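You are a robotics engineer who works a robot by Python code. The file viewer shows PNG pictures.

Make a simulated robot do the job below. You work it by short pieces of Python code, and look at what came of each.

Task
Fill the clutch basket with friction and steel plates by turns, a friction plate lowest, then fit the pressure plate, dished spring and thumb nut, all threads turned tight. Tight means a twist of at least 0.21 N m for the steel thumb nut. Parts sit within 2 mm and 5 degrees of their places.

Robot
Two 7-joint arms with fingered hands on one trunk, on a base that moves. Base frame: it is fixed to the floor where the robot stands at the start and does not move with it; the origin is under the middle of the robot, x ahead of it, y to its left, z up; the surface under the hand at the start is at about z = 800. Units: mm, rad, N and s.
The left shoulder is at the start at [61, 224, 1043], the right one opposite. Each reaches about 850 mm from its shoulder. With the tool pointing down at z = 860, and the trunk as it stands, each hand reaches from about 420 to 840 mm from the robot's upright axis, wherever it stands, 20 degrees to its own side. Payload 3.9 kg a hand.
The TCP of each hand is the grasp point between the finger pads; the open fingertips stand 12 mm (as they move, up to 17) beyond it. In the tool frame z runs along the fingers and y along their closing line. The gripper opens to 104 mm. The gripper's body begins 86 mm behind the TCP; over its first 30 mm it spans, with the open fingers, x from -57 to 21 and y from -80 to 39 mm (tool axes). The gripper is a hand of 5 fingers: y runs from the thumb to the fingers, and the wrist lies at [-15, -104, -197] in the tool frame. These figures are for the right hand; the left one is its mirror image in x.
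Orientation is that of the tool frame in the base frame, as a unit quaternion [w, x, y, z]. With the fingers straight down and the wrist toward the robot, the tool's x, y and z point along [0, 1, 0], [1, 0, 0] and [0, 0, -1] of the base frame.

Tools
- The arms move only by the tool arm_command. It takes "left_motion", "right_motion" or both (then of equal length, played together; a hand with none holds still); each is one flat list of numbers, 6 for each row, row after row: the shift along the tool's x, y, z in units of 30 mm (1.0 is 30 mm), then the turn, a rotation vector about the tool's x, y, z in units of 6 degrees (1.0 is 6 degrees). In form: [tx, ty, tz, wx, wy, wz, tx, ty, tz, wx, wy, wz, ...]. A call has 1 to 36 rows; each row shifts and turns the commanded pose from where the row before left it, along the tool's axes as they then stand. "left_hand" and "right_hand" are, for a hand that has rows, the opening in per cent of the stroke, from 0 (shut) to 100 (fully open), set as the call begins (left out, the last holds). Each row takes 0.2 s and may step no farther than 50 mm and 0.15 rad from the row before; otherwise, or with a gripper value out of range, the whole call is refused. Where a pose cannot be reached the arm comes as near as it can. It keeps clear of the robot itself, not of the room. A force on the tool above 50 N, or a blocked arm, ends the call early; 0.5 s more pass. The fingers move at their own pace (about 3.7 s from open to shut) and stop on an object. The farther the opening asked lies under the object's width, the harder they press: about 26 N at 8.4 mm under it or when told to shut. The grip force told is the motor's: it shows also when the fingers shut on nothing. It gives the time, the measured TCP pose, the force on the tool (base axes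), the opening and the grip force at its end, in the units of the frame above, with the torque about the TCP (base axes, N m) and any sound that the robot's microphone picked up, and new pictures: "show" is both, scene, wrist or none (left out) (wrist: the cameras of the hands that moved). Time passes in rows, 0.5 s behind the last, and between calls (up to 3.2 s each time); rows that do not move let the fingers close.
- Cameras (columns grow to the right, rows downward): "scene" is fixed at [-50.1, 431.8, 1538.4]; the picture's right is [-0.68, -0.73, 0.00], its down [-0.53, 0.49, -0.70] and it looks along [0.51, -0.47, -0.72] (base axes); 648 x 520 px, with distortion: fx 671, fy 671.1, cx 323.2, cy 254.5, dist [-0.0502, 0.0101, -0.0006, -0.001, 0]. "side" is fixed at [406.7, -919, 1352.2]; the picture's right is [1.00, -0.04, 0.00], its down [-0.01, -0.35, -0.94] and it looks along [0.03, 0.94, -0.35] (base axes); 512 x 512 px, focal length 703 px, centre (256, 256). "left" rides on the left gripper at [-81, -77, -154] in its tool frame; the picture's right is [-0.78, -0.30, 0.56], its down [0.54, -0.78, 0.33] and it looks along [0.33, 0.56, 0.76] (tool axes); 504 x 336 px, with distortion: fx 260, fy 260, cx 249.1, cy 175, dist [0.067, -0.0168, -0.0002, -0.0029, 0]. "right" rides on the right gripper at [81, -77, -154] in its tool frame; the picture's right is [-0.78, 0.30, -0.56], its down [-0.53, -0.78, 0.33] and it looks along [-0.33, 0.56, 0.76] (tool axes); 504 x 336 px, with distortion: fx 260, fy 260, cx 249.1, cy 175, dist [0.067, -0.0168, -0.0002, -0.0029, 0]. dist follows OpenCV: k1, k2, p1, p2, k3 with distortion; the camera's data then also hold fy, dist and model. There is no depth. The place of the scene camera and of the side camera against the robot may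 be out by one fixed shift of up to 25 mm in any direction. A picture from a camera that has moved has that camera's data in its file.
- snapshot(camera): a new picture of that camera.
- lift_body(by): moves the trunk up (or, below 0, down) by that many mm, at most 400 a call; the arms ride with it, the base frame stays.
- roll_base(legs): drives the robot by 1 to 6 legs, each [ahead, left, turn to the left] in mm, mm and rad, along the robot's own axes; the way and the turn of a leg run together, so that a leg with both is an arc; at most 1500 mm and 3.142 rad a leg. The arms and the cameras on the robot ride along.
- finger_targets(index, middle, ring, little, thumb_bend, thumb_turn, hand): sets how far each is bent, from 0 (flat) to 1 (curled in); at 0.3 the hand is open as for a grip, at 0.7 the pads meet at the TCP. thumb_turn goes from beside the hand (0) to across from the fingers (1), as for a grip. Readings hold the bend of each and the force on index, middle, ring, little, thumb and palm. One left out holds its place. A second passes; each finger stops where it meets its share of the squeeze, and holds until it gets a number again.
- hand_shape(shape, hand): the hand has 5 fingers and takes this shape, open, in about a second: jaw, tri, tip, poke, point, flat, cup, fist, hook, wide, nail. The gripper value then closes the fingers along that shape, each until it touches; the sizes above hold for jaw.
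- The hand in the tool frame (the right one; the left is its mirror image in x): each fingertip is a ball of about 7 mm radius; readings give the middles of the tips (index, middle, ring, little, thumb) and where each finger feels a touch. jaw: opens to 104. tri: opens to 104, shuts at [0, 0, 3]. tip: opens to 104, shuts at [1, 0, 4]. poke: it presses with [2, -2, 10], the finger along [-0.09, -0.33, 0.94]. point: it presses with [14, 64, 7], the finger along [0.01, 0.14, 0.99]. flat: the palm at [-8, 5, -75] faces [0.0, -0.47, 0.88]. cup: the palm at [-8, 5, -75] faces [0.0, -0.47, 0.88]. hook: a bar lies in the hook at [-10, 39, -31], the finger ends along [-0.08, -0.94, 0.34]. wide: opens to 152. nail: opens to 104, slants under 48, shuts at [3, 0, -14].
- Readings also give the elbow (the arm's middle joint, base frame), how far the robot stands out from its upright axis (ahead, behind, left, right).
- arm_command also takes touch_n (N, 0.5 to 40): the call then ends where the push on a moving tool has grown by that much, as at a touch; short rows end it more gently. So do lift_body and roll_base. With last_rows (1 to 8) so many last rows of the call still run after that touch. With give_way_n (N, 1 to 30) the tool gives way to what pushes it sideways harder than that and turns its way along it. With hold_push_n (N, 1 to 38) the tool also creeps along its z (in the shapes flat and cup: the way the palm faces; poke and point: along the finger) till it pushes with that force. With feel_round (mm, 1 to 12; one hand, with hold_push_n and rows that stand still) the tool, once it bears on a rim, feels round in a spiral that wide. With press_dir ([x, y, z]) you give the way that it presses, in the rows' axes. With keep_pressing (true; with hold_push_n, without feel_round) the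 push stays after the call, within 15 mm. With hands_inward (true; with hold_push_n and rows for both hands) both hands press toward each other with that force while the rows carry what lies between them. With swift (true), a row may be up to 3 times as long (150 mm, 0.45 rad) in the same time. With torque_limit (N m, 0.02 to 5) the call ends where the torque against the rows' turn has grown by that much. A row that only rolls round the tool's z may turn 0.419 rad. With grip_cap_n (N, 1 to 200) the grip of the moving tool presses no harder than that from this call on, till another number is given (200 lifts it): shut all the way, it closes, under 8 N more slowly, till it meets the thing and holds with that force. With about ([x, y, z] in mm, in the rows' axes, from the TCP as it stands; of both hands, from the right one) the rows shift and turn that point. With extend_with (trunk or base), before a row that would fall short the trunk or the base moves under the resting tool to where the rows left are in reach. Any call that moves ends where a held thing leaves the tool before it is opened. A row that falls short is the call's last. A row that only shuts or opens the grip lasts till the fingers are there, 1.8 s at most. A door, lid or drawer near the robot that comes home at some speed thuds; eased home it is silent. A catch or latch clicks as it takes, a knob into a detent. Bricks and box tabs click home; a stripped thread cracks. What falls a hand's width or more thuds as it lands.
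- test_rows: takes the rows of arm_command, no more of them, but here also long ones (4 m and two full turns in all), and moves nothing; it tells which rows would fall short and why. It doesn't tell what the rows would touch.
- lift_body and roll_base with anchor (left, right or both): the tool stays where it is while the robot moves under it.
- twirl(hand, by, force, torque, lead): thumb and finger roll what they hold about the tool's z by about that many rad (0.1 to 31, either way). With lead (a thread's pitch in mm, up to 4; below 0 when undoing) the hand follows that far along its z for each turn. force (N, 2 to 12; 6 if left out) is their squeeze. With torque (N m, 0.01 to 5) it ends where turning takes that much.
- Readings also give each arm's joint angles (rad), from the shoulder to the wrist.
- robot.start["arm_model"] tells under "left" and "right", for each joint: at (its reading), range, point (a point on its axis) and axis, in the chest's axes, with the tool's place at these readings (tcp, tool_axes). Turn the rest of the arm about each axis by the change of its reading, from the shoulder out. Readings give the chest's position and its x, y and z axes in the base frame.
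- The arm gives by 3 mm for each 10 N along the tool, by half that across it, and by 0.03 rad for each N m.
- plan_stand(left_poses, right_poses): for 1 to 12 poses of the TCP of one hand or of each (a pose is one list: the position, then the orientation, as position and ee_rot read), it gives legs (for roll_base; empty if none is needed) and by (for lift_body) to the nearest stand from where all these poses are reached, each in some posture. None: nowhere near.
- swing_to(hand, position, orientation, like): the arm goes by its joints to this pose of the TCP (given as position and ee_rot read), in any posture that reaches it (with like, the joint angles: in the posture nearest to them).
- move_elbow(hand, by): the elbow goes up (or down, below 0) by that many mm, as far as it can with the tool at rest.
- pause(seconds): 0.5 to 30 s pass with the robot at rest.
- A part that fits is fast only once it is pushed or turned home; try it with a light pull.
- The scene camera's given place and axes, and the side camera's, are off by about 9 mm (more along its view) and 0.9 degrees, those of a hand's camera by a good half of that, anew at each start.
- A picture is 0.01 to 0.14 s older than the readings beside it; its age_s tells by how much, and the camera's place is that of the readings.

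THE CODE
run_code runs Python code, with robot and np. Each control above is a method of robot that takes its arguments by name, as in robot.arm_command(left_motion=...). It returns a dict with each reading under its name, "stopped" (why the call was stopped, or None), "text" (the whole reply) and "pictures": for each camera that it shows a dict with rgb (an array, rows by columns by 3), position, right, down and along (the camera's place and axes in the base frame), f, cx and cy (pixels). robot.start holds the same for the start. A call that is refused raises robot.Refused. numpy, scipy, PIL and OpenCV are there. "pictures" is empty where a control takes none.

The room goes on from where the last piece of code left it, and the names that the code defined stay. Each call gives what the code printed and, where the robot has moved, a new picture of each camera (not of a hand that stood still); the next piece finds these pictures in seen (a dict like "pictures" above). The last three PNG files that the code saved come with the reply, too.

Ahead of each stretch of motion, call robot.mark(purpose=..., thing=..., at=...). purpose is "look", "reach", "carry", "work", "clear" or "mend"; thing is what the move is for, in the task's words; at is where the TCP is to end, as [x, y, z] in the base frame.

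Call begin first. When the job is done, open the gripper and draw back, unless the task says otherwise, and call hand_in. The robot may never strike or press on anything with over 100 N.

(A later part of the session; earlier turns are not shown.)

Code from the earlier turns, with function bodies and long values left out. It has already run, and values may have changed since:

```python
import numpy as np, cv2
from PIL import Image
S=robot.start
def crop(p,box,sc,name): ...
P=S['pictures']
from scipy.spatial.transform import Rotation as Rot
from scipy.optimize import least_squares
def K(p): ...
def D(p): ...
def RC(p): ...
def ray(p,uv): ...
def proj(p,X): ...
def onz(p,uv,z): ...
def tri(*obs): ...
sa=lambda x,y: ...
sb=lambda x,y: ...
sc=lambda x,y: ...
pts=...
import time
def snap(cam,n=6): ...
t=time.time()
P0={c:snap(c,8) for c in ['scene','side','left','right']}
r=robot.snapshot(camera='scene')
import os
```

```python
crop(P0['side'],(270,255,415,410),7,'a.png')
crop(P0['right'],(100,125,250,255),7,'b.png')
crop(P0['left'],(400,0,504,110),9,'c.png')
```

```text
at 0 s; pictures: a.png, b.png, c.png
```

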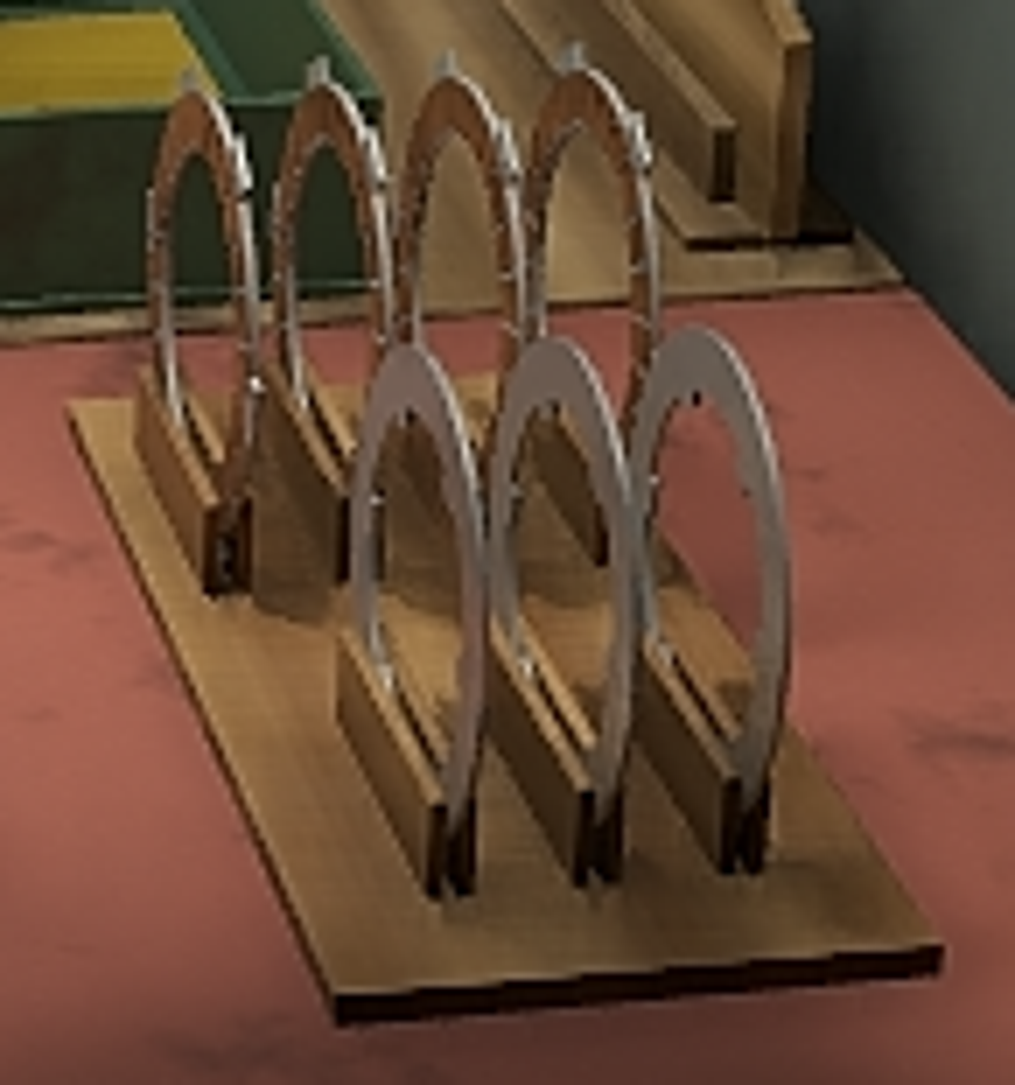

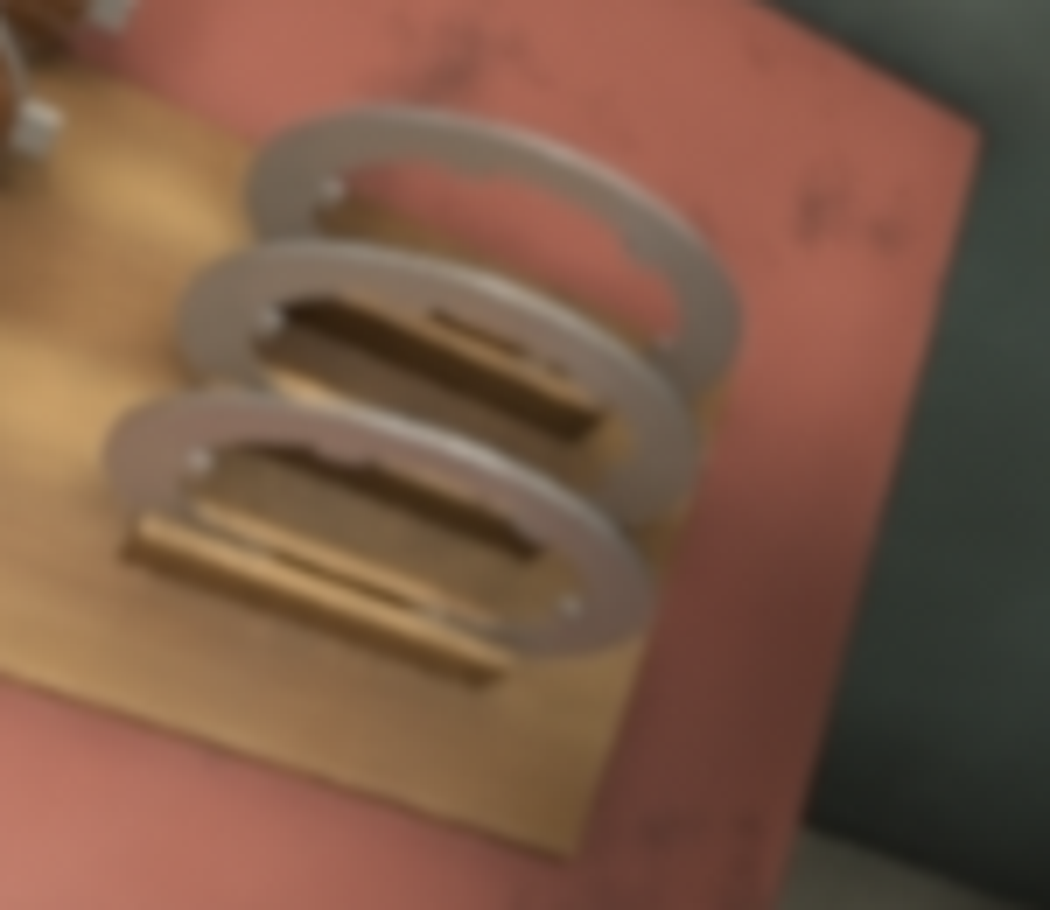

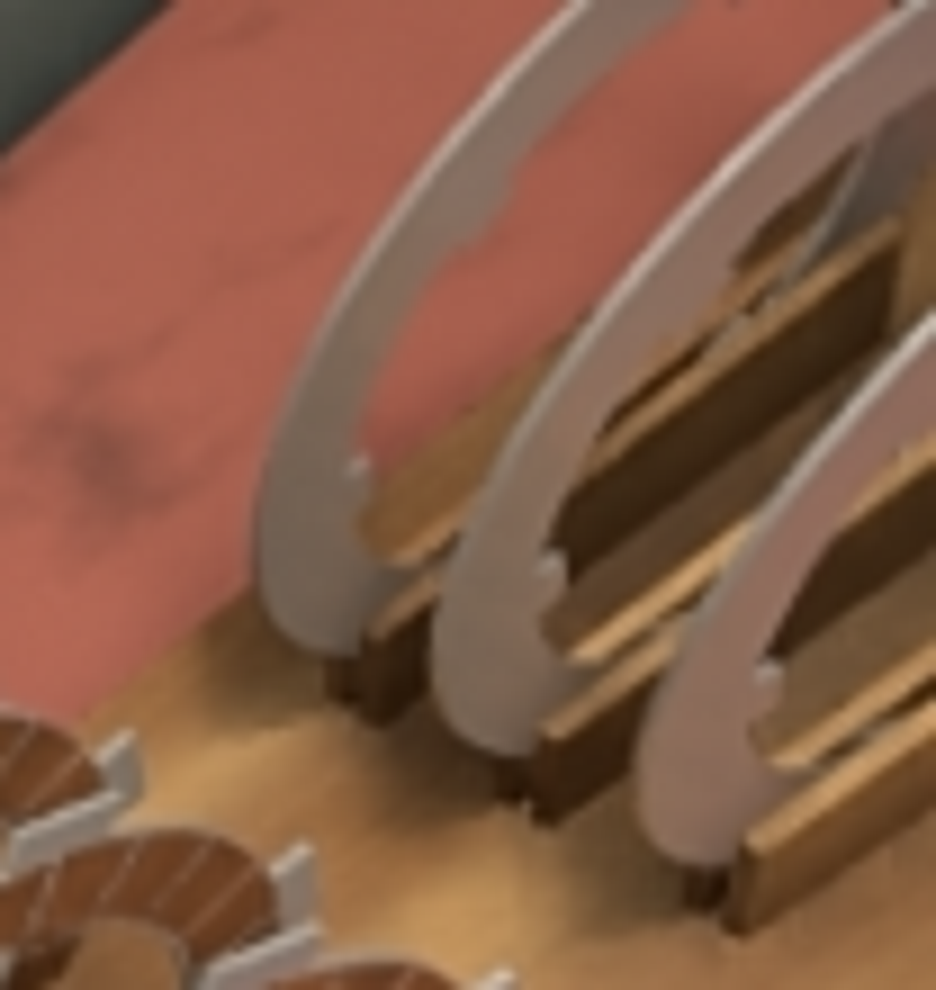

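```python
def Z(ox,oy,s): return lambda x,y:(ox+x/s-.5,oy+y/s-.5)
W={}   # parameters
PRI={} # priors (mean, sigma)
def par(n,v,s): W[n]=np.atleast_1d(np.array(v,float)); PRI[n]=(W[n].copy(),np.broadcast_to(np.array(s,float),W[n].shape).copy())
for c,(sp,sr) in dict(scene=(14,.012),side=(14,.012),left=(3.5,.006),right=(3.5,.006)).items():
    par('cp_'+c,[0,0,0],sp); par('cr_'+c,[0,0,0],sr)
def cam(p,W_=None):
    w=W_ or W; c=p['name']; R=RC(p); u,_,vt=np.linalg.svd(R); R=u@vt
    q=dict(p); R2=Rot.from_rotvec(w['cr_'+c]).as_matrix()@R
    q['position']=np.array(p['position'])+R.T@w['cp_'+c]
    if 'vid' in p and 'vp_'+p['vid'] in w:
        q['position']=q['position']+w['vp_'+p['vid']]; R2=Rot.from_rotvec(w['vr_'+p['vid']]).as_matrix()@R2
    q['right'],q['down'],q['along']=R2
    return q
def Rz(a): return np.array([[np.cos(a),-np.sin(a),0],[np.sin(a),np.cos(a),0],[0,0,1]])
par('zt',800,10)
par('rack',[486,223,.12],[30,30,.2]); par('rackd',[136,285,6],[20,20,3])
par('ckF',[18,-40,-112,22],20); par('ckS',[32,-170,-245],20)
par('F',[22,32,-76,58,54],[20,5,20,20,10]) # x0,pitch,y,zc above rack top, tab radius
par('bas',[288,128,.12],[30,30,.2]); par('basd',[68,6,58,9],[10,3,10,4])
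par('nut',[420,120,14],[30,30,10]);par('peg',[425,24,20],[30,30,10]);par('pp',[321,-27,14],[30,30,10])
par('tFR',[770,-85],50);par('tFL',[730,300],80);par('stud',75,20)
def rk(w,x,y,z): return np.array([w['rack'][0],w['rack'][1],w['zt'][0]+w['rackd'][2]])+Rz(w['rack'][2])@np.array([x,y,z])
def bk(w,x,y,z): return np.array([w['bas'][0],w['bas'][1],w['zt'][0]])+Rz(w['bas'][2])@np.array([x,y,z])
def tab(i,a): return lambda w: rk(w,w['F'][0]+i*w['F'][1],w['F'][2]+w['F'][4]*np.cos(np.radians(a)),w['F'][3]+w['F'][4]*np.sin(np.radians(a)))
LM={'rNL':lambda w:rk(w,0,0,0),'rNLb':lambda w:rk(w,0,0,-w['rackd'][2]),'rFL':lambda w:rk(w,w['rackd'][0],0,0),'rNR':lambda w:rk(w,0,-w['rackd'][1],0),'rFR':lambda w:rk(w,w['rackd'][0],-w['rackd'][1],0),
'rNRb':lambda w:rk(w,0,-w['rackd'][1],-w['rackd'][2]),'rFRb':lambda w:rk(w,w['rackd'][0],-w['rackd'][1],-w['rackd'][2]),
'cTL':lambda w:rk(w,w['ckF'][0],w['ckF'][1],w['ckF'][3]),'cBL':lambda w:rk(w,w['ckF'][0],w['ckF'][1],0),'cTR':lambda w:rk(w,w['ckF'][0],w['ckF'][2],w['ckF'][3]),'cBR':lambda w:rk(w,w['ckF'][0],w['ckF'][2],0),
'sTL':lambda w:rk(w,w['ckS'][0],w['ckS'][1],w['ckF'][3]),'sBL':lambda w:rk(w,w['ckS'][0],w['ckS'][1],0),'sTR':lambda w:rk(w,w['ckS'][0],w['ckS'][2],w['ckF'][3]),'sBR':lambda w:rk(w,w['ckS'][0],w['ckS'][2],0),
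'tFR':lambda w:np.r_[w['tFR'],w['zt']],'tFL':lambda w:np.r_[w['tFL'],w['zt']],
'nut':lambda w:w['nut']+[0,0,w['zt'][0]],'peg':lambda w:w['peg']+[0,0,w['zt'][0]],'pp':lambda w:w['pp']+[0,0,w['zt'][0]],
'stud':lambda w:bk(w,0,0,w['stud'][0])}
for n,(sx,sy) in dict(NR=(-1,-1),FR=(1,-1),FL=(1,1),NL=(-1,1)).items():
    LM['b'+n]=lambda w,sx=sx,sy=sy:bk(w,sx*w['basd'][0],sy*w['basd'][0],w['basd'][1])
    LM['b'+n+'b']=lambda w,sx=sx,sy=sy:bk(w,sx*w['basd'][0],sy*w['basd'][0],0)
    LM['bolt'+n]=lambda w,sx=sx,sy=sy:bk(w,sx*w['basd'][2],sy*w['basd'][2],w['basd'][3])
for i in range(4):
    for n,a in dict(L=0,UL=60,UR=120,R=180).items(): LM[f'F{i+1}{n}']=tab(i,a)
OBS=[]
def ob(p,z,sig=.4,**kw):
    for k,v in kw.items(): OBS.append((p,k,np.array(z(*v)),sig))
ob(P0['scene'],Z(105,205,7),F1L=(392,741),F1UL=(455,472),F1UR=(688,308),F1R=(829,408),F2L=(286,657),F2UL=(345,394),F2UR=(577,234),F3L=(182,578),F3UL=(238,317),F3UR=(468,163),F4L=(82,497),F4UL=(136,243),F4UR=(362,94),rNL=(446,1021),rNLb=(448,1040),cTL=(516,815),cBL=(526,881),cTR=(808,585),cBR=(819,657))
ob(P0['left'],Z(320,55,7),F1L=(358,818),F1UL=(433,606),F1UR=(760,364),F1R=(943,399),F2L=(250,709),F2UL=(310,493),F2UR=(610,258),F2R=(789,303),F3L=(156,609),F3UL=(199,394),F3UR=(475,168),F3R=(651,215),F4L=(70,517),F4UL=(103,303),F4UR=(356,87),F4R=(531,135),rNL=(411,1018),rFL=(60,632),cTL=(492,850),cBL=(510,882),cTR=(878,582),cBR=(880,628))
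ob(P0['right'],Z(0,50,7),F1UR=(368,755),F1R=(555,946),F2UR=(492,582),F2R=(652,792),F3UL=(165,220),F3UR=(601,434),F3R=(735,654),F4L=(97,168),F4UL=(295,87),F4UR=(696,298),F4R=(815,526),cTR=(420,995),cBR=(410,1028))
ob(P0['side'],Z(270,255,7),F1UR=(241,165),F2UR=(373,157),F3UR=(506,150),F4UR=(639,143),rNL=(66,402),rNR=(335,996),rFR=(943,946),rNRb=(337,1025),rFRb=(941,973),cTR=(205,508),cBR=(205,594),sTR=(429,807),sBR=(428,897),sTL=(337,630),sBL=(337,715),tFL=(905,287))
ob(P0['right'],Z(100,125,7),rNR=(576,857),tFR=(982,130),sTL=(135,532),sBL=(120,555),sTR=(507,673),sBR=(487,690))
ob(P0['scene'],Z(190,165,9),sTL=(491,838),sBL=(499,923),sTR=(820,588),sBR=(828,673))
ob(P0['left'],Z(400,0,9),sTL=(753,851),sBL=(738,935))
ob(P0['scene'],sa,boltFL=(120,668),boltNR=(789,621),nut=(142,319),peg=(397,114),pp=(789,237),stud=(453,505),bNR=(838,627),bFR=(431,350),bFL=(70,684))
ob(P0['scene'],sb,rNR=(1044,388),tFR=(629,18))
ob(P0['side'],Z(115,290,10),boltNR=(117,672),boltFR=(882,612),bNR=(60,732),bNRb=(60,765),bFR=(948,668),bFRb=(948,697),stud=(474,128))
ob(P0['side'],sc,nut=(578,344),peg=(596,446),pp=(311,539))
ob(P0['left'],Z(300,0,4),boltFL=(750,1197),bFL=(683,1180),nut=(794,805))
ob(P0['right'],Z(0,30,4),peg=(355,1051))
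ob(P0['side'],lambda x,y:(x,y),sig=1,tFR=(498,408)); ob(P0['left'],lambda x,y:(x,y),sig=1,tFL=(277,128)); ob(P0['right'],lambda x,y:(x,y),sig=1,tFL=(18,15))
def solve(names,resfun,loss='soft_l1',verbose=True):
    sz=[len(W[n]) for n in names]; idx=np.r_[0,np.cumsum(sz)]
    def unpack(x):
        w=dict(W)
        for i,n in enumerate(names): w[n]=PRI[n][0]+x[idx[i]:idx[i+1]]*PRI[n][1]
        return w
    x0=np.concatenate([(W[n]-PRI[n][0])/PRI[n][1] for n in names])
    r=least_squares(lambda x:np.r_[resfun(unpack(x)),x],x0,loss=loss,f_scale=1.5,diff_step=None,max_nfev=40)
    W.update(unpack(r.x)); C=np.linalg.inv(r.jac.T@r.jac); sd=np.sqrt(np.diag(C))
    if verbose:
        for i,n in enumerate(names): print(n,np.round(W[n],4).tolist(),'+-',np.round(sd[idx[i]:idx[i+1]]*PRI[n][1],4).tolist())
    return r
def res_pts(w,obs=None):
    cs={};out=[]
    for p,k,uv,s in (obs or OBS):
        if id(p) not in cs: cs[id(p)]=cam(p,w)
        out.append((proj(cs[id(p)],LM[k](w))[0]-uv)/s)
    return np.concatenate(out)
r=solve(list(W),res_pts)
e=res_pts(W).reshape(-1,2); print(np.sqrt((e**2).mean()))
for o,x in zip(OBS,e):
    if np.abs(x).max()>1.8: print(o[0]['name'],o[1],x)
```

```text
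cp_scene [-5.8441, 5.1751, -3.6562] +- [4.4684, 3.6028, 7.0917]
cr_scene [-0.0092, 0.0157, -0.0021] +- [0.0024, 0.004, 0.0034]
cp_side [12.5711, 9.2127, 5.8083] +- [5.8616, 4.7002, 10.3979]
cr_side [-0.0025, 0.0008, 0.0059] +- [0.0026, 0.0046, 0.0024]
cp_left [7.034, 0.603, -0.9497] +- [3.729, 2.6459, 2.6217]
cr_left [-0.0048, 0.0119, 0.001] +- [0.0037, 0.0036, 0.0036]
cp_right [0.2513, -2.6008, -3.1221] +- [2.5698, 3.213, 2.9192]
cr_right [0.0013, -0.0061, -0.0057] +- [0.0035, 0.0033, 0.0039]
zt [796.2325] +- [4.8166]
rack [502.5709, 235.231, 0.1262] +- [3.2048, 3.4688, 0.0043]
rackd [129.2498, 289.0895, 7.6709] +- [1.4082, 2.9649, 0.4466]
ckF [11.7407, -32.72, -111.8926, 21.7259] +- [0.3677, 0.5732, 1.1996, 0.4644]
ckS [28.2634, -176.2671, -256.0498] +- [0.4526, 1.8211, 2.6315]
F [18.8467, 32.0582, -72.3778, 55.3962, 56.8469] +- [0.4598, 0.3404, 0.8286, 0.7253, 0.5848]
bas [303.5245, 135.2195, 0.1257] +- [2.914, 3.1552, 0.005]
basd [69.4112, 5.2218, 60.1573, 10.4663] +- [0.7151, 0.5943, 0.6305, 0.6652]
nut [437.5597, 130.4436, 13.3714] +- [2.9507, 3.1341, 0.7371]
peg [442.3351, 32.407, 19.4505] +- [2.9849, 3.1627, 0.6909]
pp [337.7682, -21.4185, 12.5157] +- [2.9508, 3.3605, 0.7283]
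tFR [792.3915, -73.6951] +- [5.3405, 3.9483]
tFL [739.7763, 319.1011] +- [4.9596, 4.3499]
stud [72.2546] +- [1.0683]
0.8167715688181286
scene cBL [1.97 1.14]
left F1UL [1.93 0.65]
right F1R [ 2.01 -0.67]
right F3R [ 2.51 -1.01]
right cTR [-2.58  0.75]
right sTR [ 2.9  -1.05]
right sBR [-1.89 -0.01]
scene sBL [0.84 2.2 ]
at 0 s; pictures: none, as the robot has not moved
```

```python
def overlay(p,curves,box,s,name,corrected=True,gain=1.0):
    q=cam(p) if corrected else p
    im=np.array(Image.fromarray(np.clip(p['rgb']*gain,0,255).astype(np.uint8)).crop(box).resize((int((box[2]-box[0])*s),int((box[3]-box[1])*s)),Image.BICUBIC)).copy()
    cols=[(0,255,0),(255,255,0),(0,255,255),(255,0,255),(255,60,60),(80,80,255)]
    for i,c in enumerate(curves):
        col=cols[0]
        if isinstance(c,tuple): c,k=c; col=cols[k%6]
        uv=(proj(q,c)+.5-np.array(box[:2]))*s-.5
        if len(uv)==1: cv2.circle(im,tuple(int(a) for a in uv[0]*16),48,col,1,cv2.LINE_AA,4)
        else: cv2.polylines(im,[np.round(uv*16).astype(np.int32)],False,col,1,cv2.LINE_AA,4)
    if name: Image.fromarray(im).save(name)
    return im
par('bk',[53.5,57.5,22,44,15,np.radians(30)],[3,3,6,6,3,.2]) # Rin,Rout,zfloor,ztop,slot width,slot phase
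par('hub',[34,38,39,10,np.radians(30)],[3,3,6,3,.2])
def arc(w,R,z,a0=0,a1=2*np.pi,n=60): 
    a=np.linspace(a0,a1,n)+w['bas'][2]; return np.c_[w['bas'][0]+R*np.cos(a),w['bas'][1]+R*np.sin(a),np.full(n,w['zt'][0]+z)]
def basket_curves(w):
    Ri,Ro,zf,zt,sw,ph=w['bk']; C=[]
    for k in range(6):
        a=ph+k*np.pi/3
        for R in (Ri,Ro):
            d=np.arcsin(sw/2/R); t=arc(w,R,zt,a+d,a+np.pi/3-d,12); b=arc(w,R,zf,a+d,a+np.pi/3-d,12)
            C.append((np.r_[t,b[::-1],t[:1]],0 if R==Ri else 1))
        r0,r1,zh,gw,hp=w['hub']; a=hp+k*np.pi/3; d=np.arcsin(gw/2/r1); d0=np.arcsin(gw/2/r0)
        C.append((np.r_[arc(w,r0,zh,a-d0,a+d0,3),arc(w,r1,zh,a+d,a+np.pi/3-d,12),arc(w,r0,zh,a+np.pi/3-d0,a+np.pi/3-d0,1)],2))
    C.append((arc(w,5,w['stud'][0]),3));C.append((arc(w,6,w['hub'][2]),3))
    return C
overlay(P0['scene'],basket_curves(W),(260,330,380,445),9,'a.png')
_=overlay(P0['side'],basket_curves(W),(115,290,220,375),10,'b.png',gain=1.4)
```

```text
at 0 s; pictures: a.png, b.png
```

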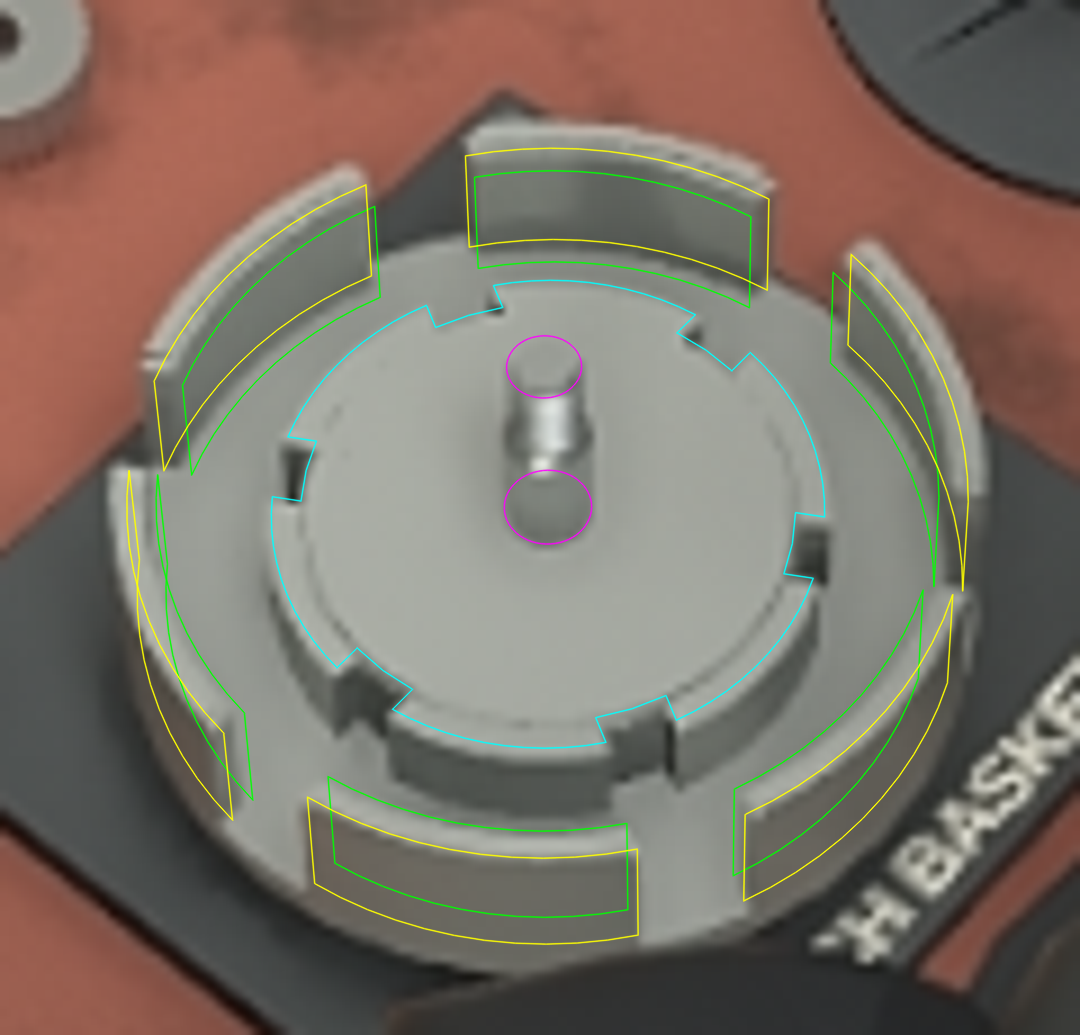

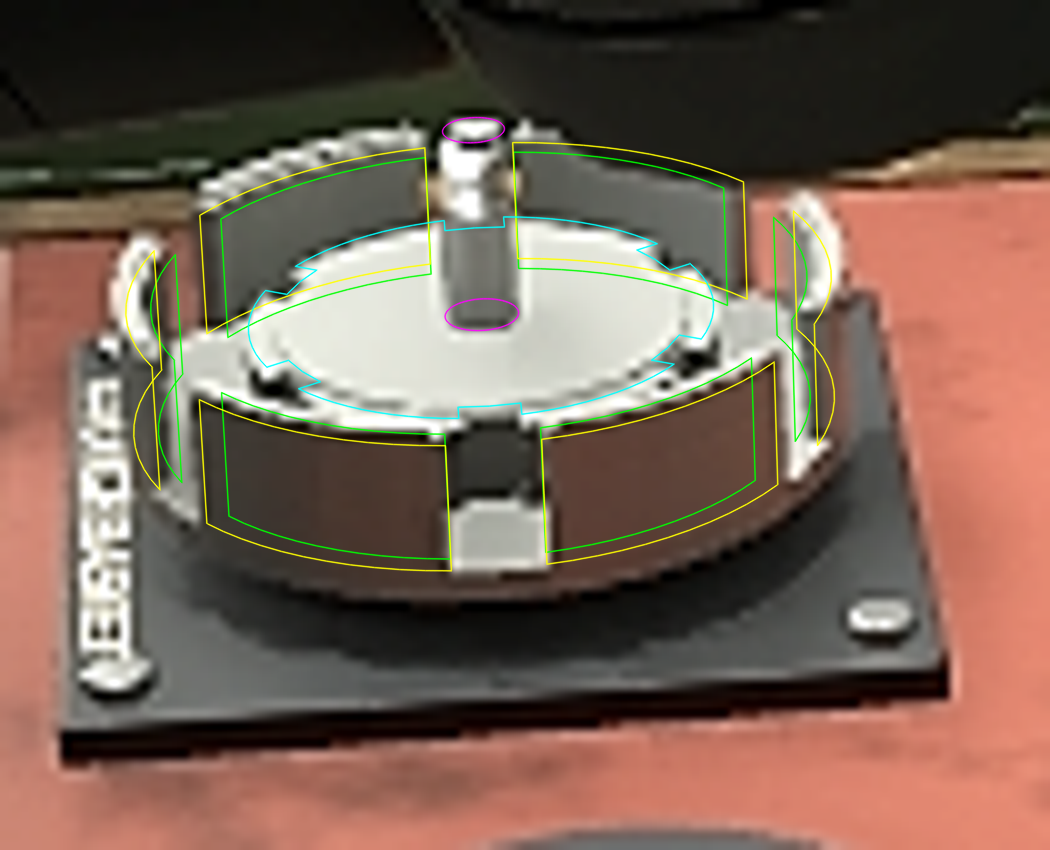

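```python
par('bk',[56,59.5,22,47,15,np.radians(30)],[3,3,6,6,3,.2])
par('hub',[34,38.5,38,9.5,np.radians(30)],[3,3,6,3,.2])
par('fd',[54,41,60,13,3],[2,2,2,2,.5])  # Rout,Rin,Rtab,tab width,thickness
par('sd',[53,40,36,8,2],[2,2,2,2,.5])
def plate_outline(w,kind,side=0):
    # in the plate frame: z normal, a tab/tooth along x
    Ro,Ri,Rt,tw,th=w['fd' if kind=='F' else 'sd']; z=side*th/2
    Rb=Ro if kind=='F' else Ri; Rc=Ri if kind=='F' else Ro
    d=np.arcsin(tw/2/Rb); L=[]
    for k in range(6):
        a=k*np.pi/3
        L+= [Rz(a)@[Rt,-tw/2,z],Rz(a)@[Rt,tw/2,z]]+[[Rb*np.cos(b),Rb*np.sin(b),z] for b in np.linspace(a+d,a+np.pi/3-d,12)]
    L.append(L[0]); b=np.linspace(0,2*np.pi,80)
    return [np.array(L),np.c_[Rc*np.cos(b),Rc*np.sin(b),np.full(80,z)]]
for i in range(4): par(f'pF{i+1}',[18.8+32*i,-72.4,55.4,0,0,0],[3,3,3,.05,.03,.1])
for i in range(3): par(f'pS{i+1}',[34.8+32*i,-216,53,0,0,0],[3,3,3,.05,.03,.2])
RP0=np.array([[0,0,1.],[1,0,0],[0,1,0]]) # plate x->rack y, plate y->up, plate z->rack x
def rack_pose(w,n):
    v=w['p'+n]; return rk(w,*v[:3]),Rz(w['rack'][2])@RP0@Rot.from_rotvec(v[3:]).as_matrix()
def plate_curves(w,kind,pose,side=-1,col=0): return [(c@pose[1].T+pose[0],col) for c in plate_outline(w,kind,side)]
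NAMES=['F1','F2','F3','F4','S1','S2','S3']
def rack_curves(w,ns=NAMES): return sum([plate_curves(w,n[0],rack_pose(w,n),col=i) for i,n in enumerate(ns)],[])
overlay(P0['scene'],basket_curves(W),(260,330,380,445),9,'a.png')
overlay(P0['scene'],rack_curves(W),(105,165,305,345),6,'b.png')
_=overlay(P0['left'],rack_curves(W),(320,0,504,190),6,'c.png')
```

```text
at 0 s; pictures: a.png, b.png, c.png
```

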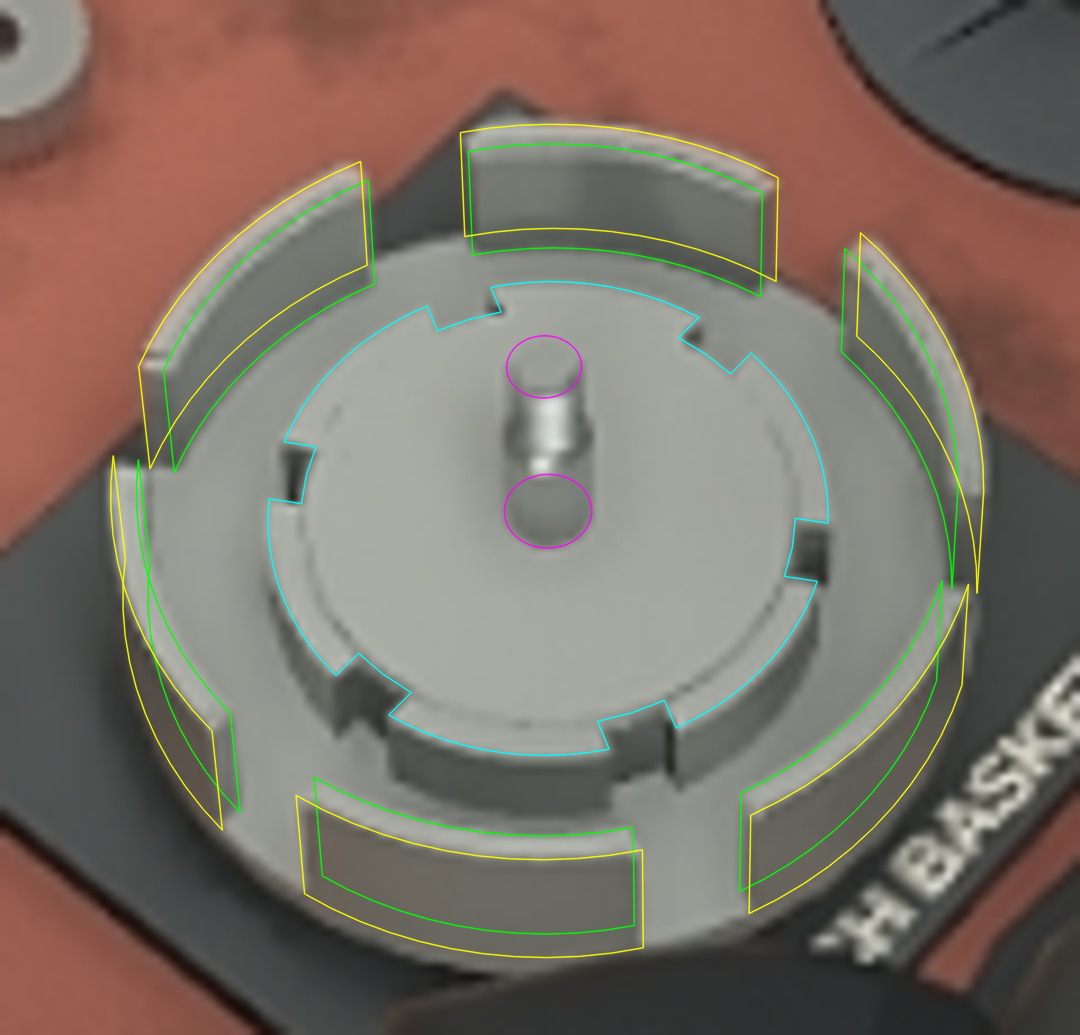

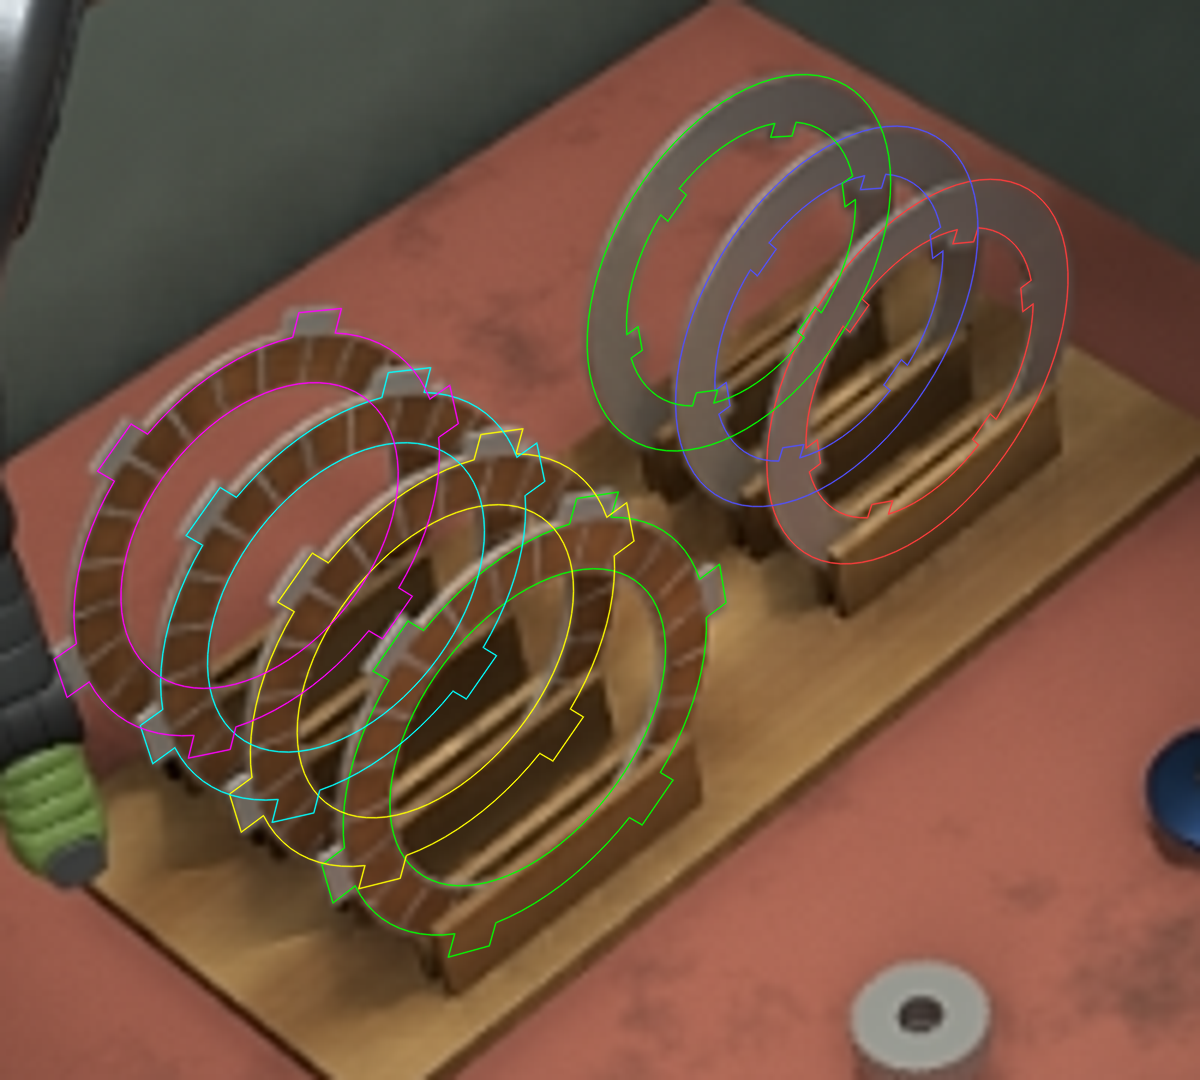

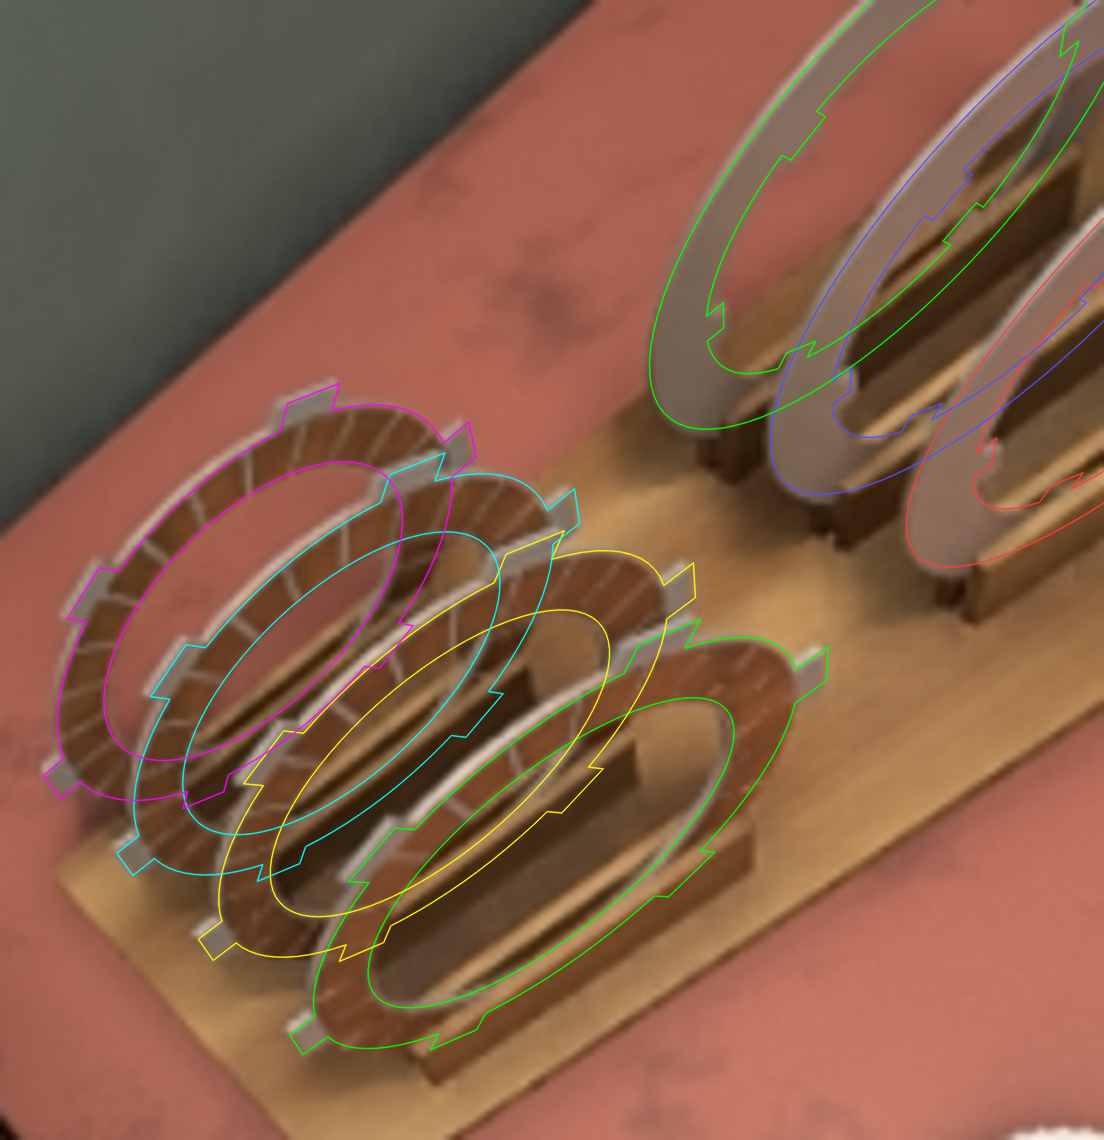

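```python
def q2R(q): return Rot.from_quat([q[1],q[2],q[3],q[0]]).as_matrix()
def R2q(R): q=Rot.from_matrix(R).as_quat(); return [q[3],q[0],q[1],q[2]]
def pose(r,h): return np.array(r[h+'_position'],float),q2R(r[h+'_ee_rot'])
def tips(r,h): p,R=pose(r,h); return np.array(r[h+'_fingertips'])@R.T+p
def ball(p,X,rad=7):
    d=X-cam(p)['position']; d/=np.linalg.norm(d); u=np.cross(d,[0.1,0.2,1]);u/=np.linalg.norm(u);v=np.cross(d,u);a=np.linspace(0,2*np.pi,30)
    return X+rad*(np.outer(np.cos(a),u)+np.outer(np.sin(a),v))
def tipcurves(p,r,hs=('left','right')): return [(ball(p,X),i) for h in hs for i,X in enumerate(tips(r,h))]
overlay(P0['side'],tipcurves(P0['side'],S),(235,90,375,245),7,'a.png',gain=2)
overlay(P0['scene'],tipcurves(P0['scene'],S),(245,0,385,155),7,'b.png',gain=1.8)
a=overlay(P0['right'],tipcurves(P0['right'],S,['right']),(180,110,400,336),3,None,gain=1.4)
b=overlay(P0['left'],tipcurves(P0['left'],S,['left']),(100,110,320,336),3,None,gain=1.4)
Image.fromarray(np.hstack([a,b])).save('c.png')
print(S['right_position'],S['right_ee_rot'],S['right_fingertips'],S['right_joint angles'])
```

```text
[504.5, -16.0, 1059.0] [0.0, 0.707, 0.707, -0.001] [[6.3, 58.6, 2.6], [-10.9, 58.8, 3.6], [-28.1, 58.9, 0.0], [-42.8, 57.3, -19.2], [0.8, -58.7, 1.6]] [2.021, 0.342, -1.192, 1.754, -1.89, 1.859, -1.841]
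at 0 s; pictures: a.png, b.png, c.png
```

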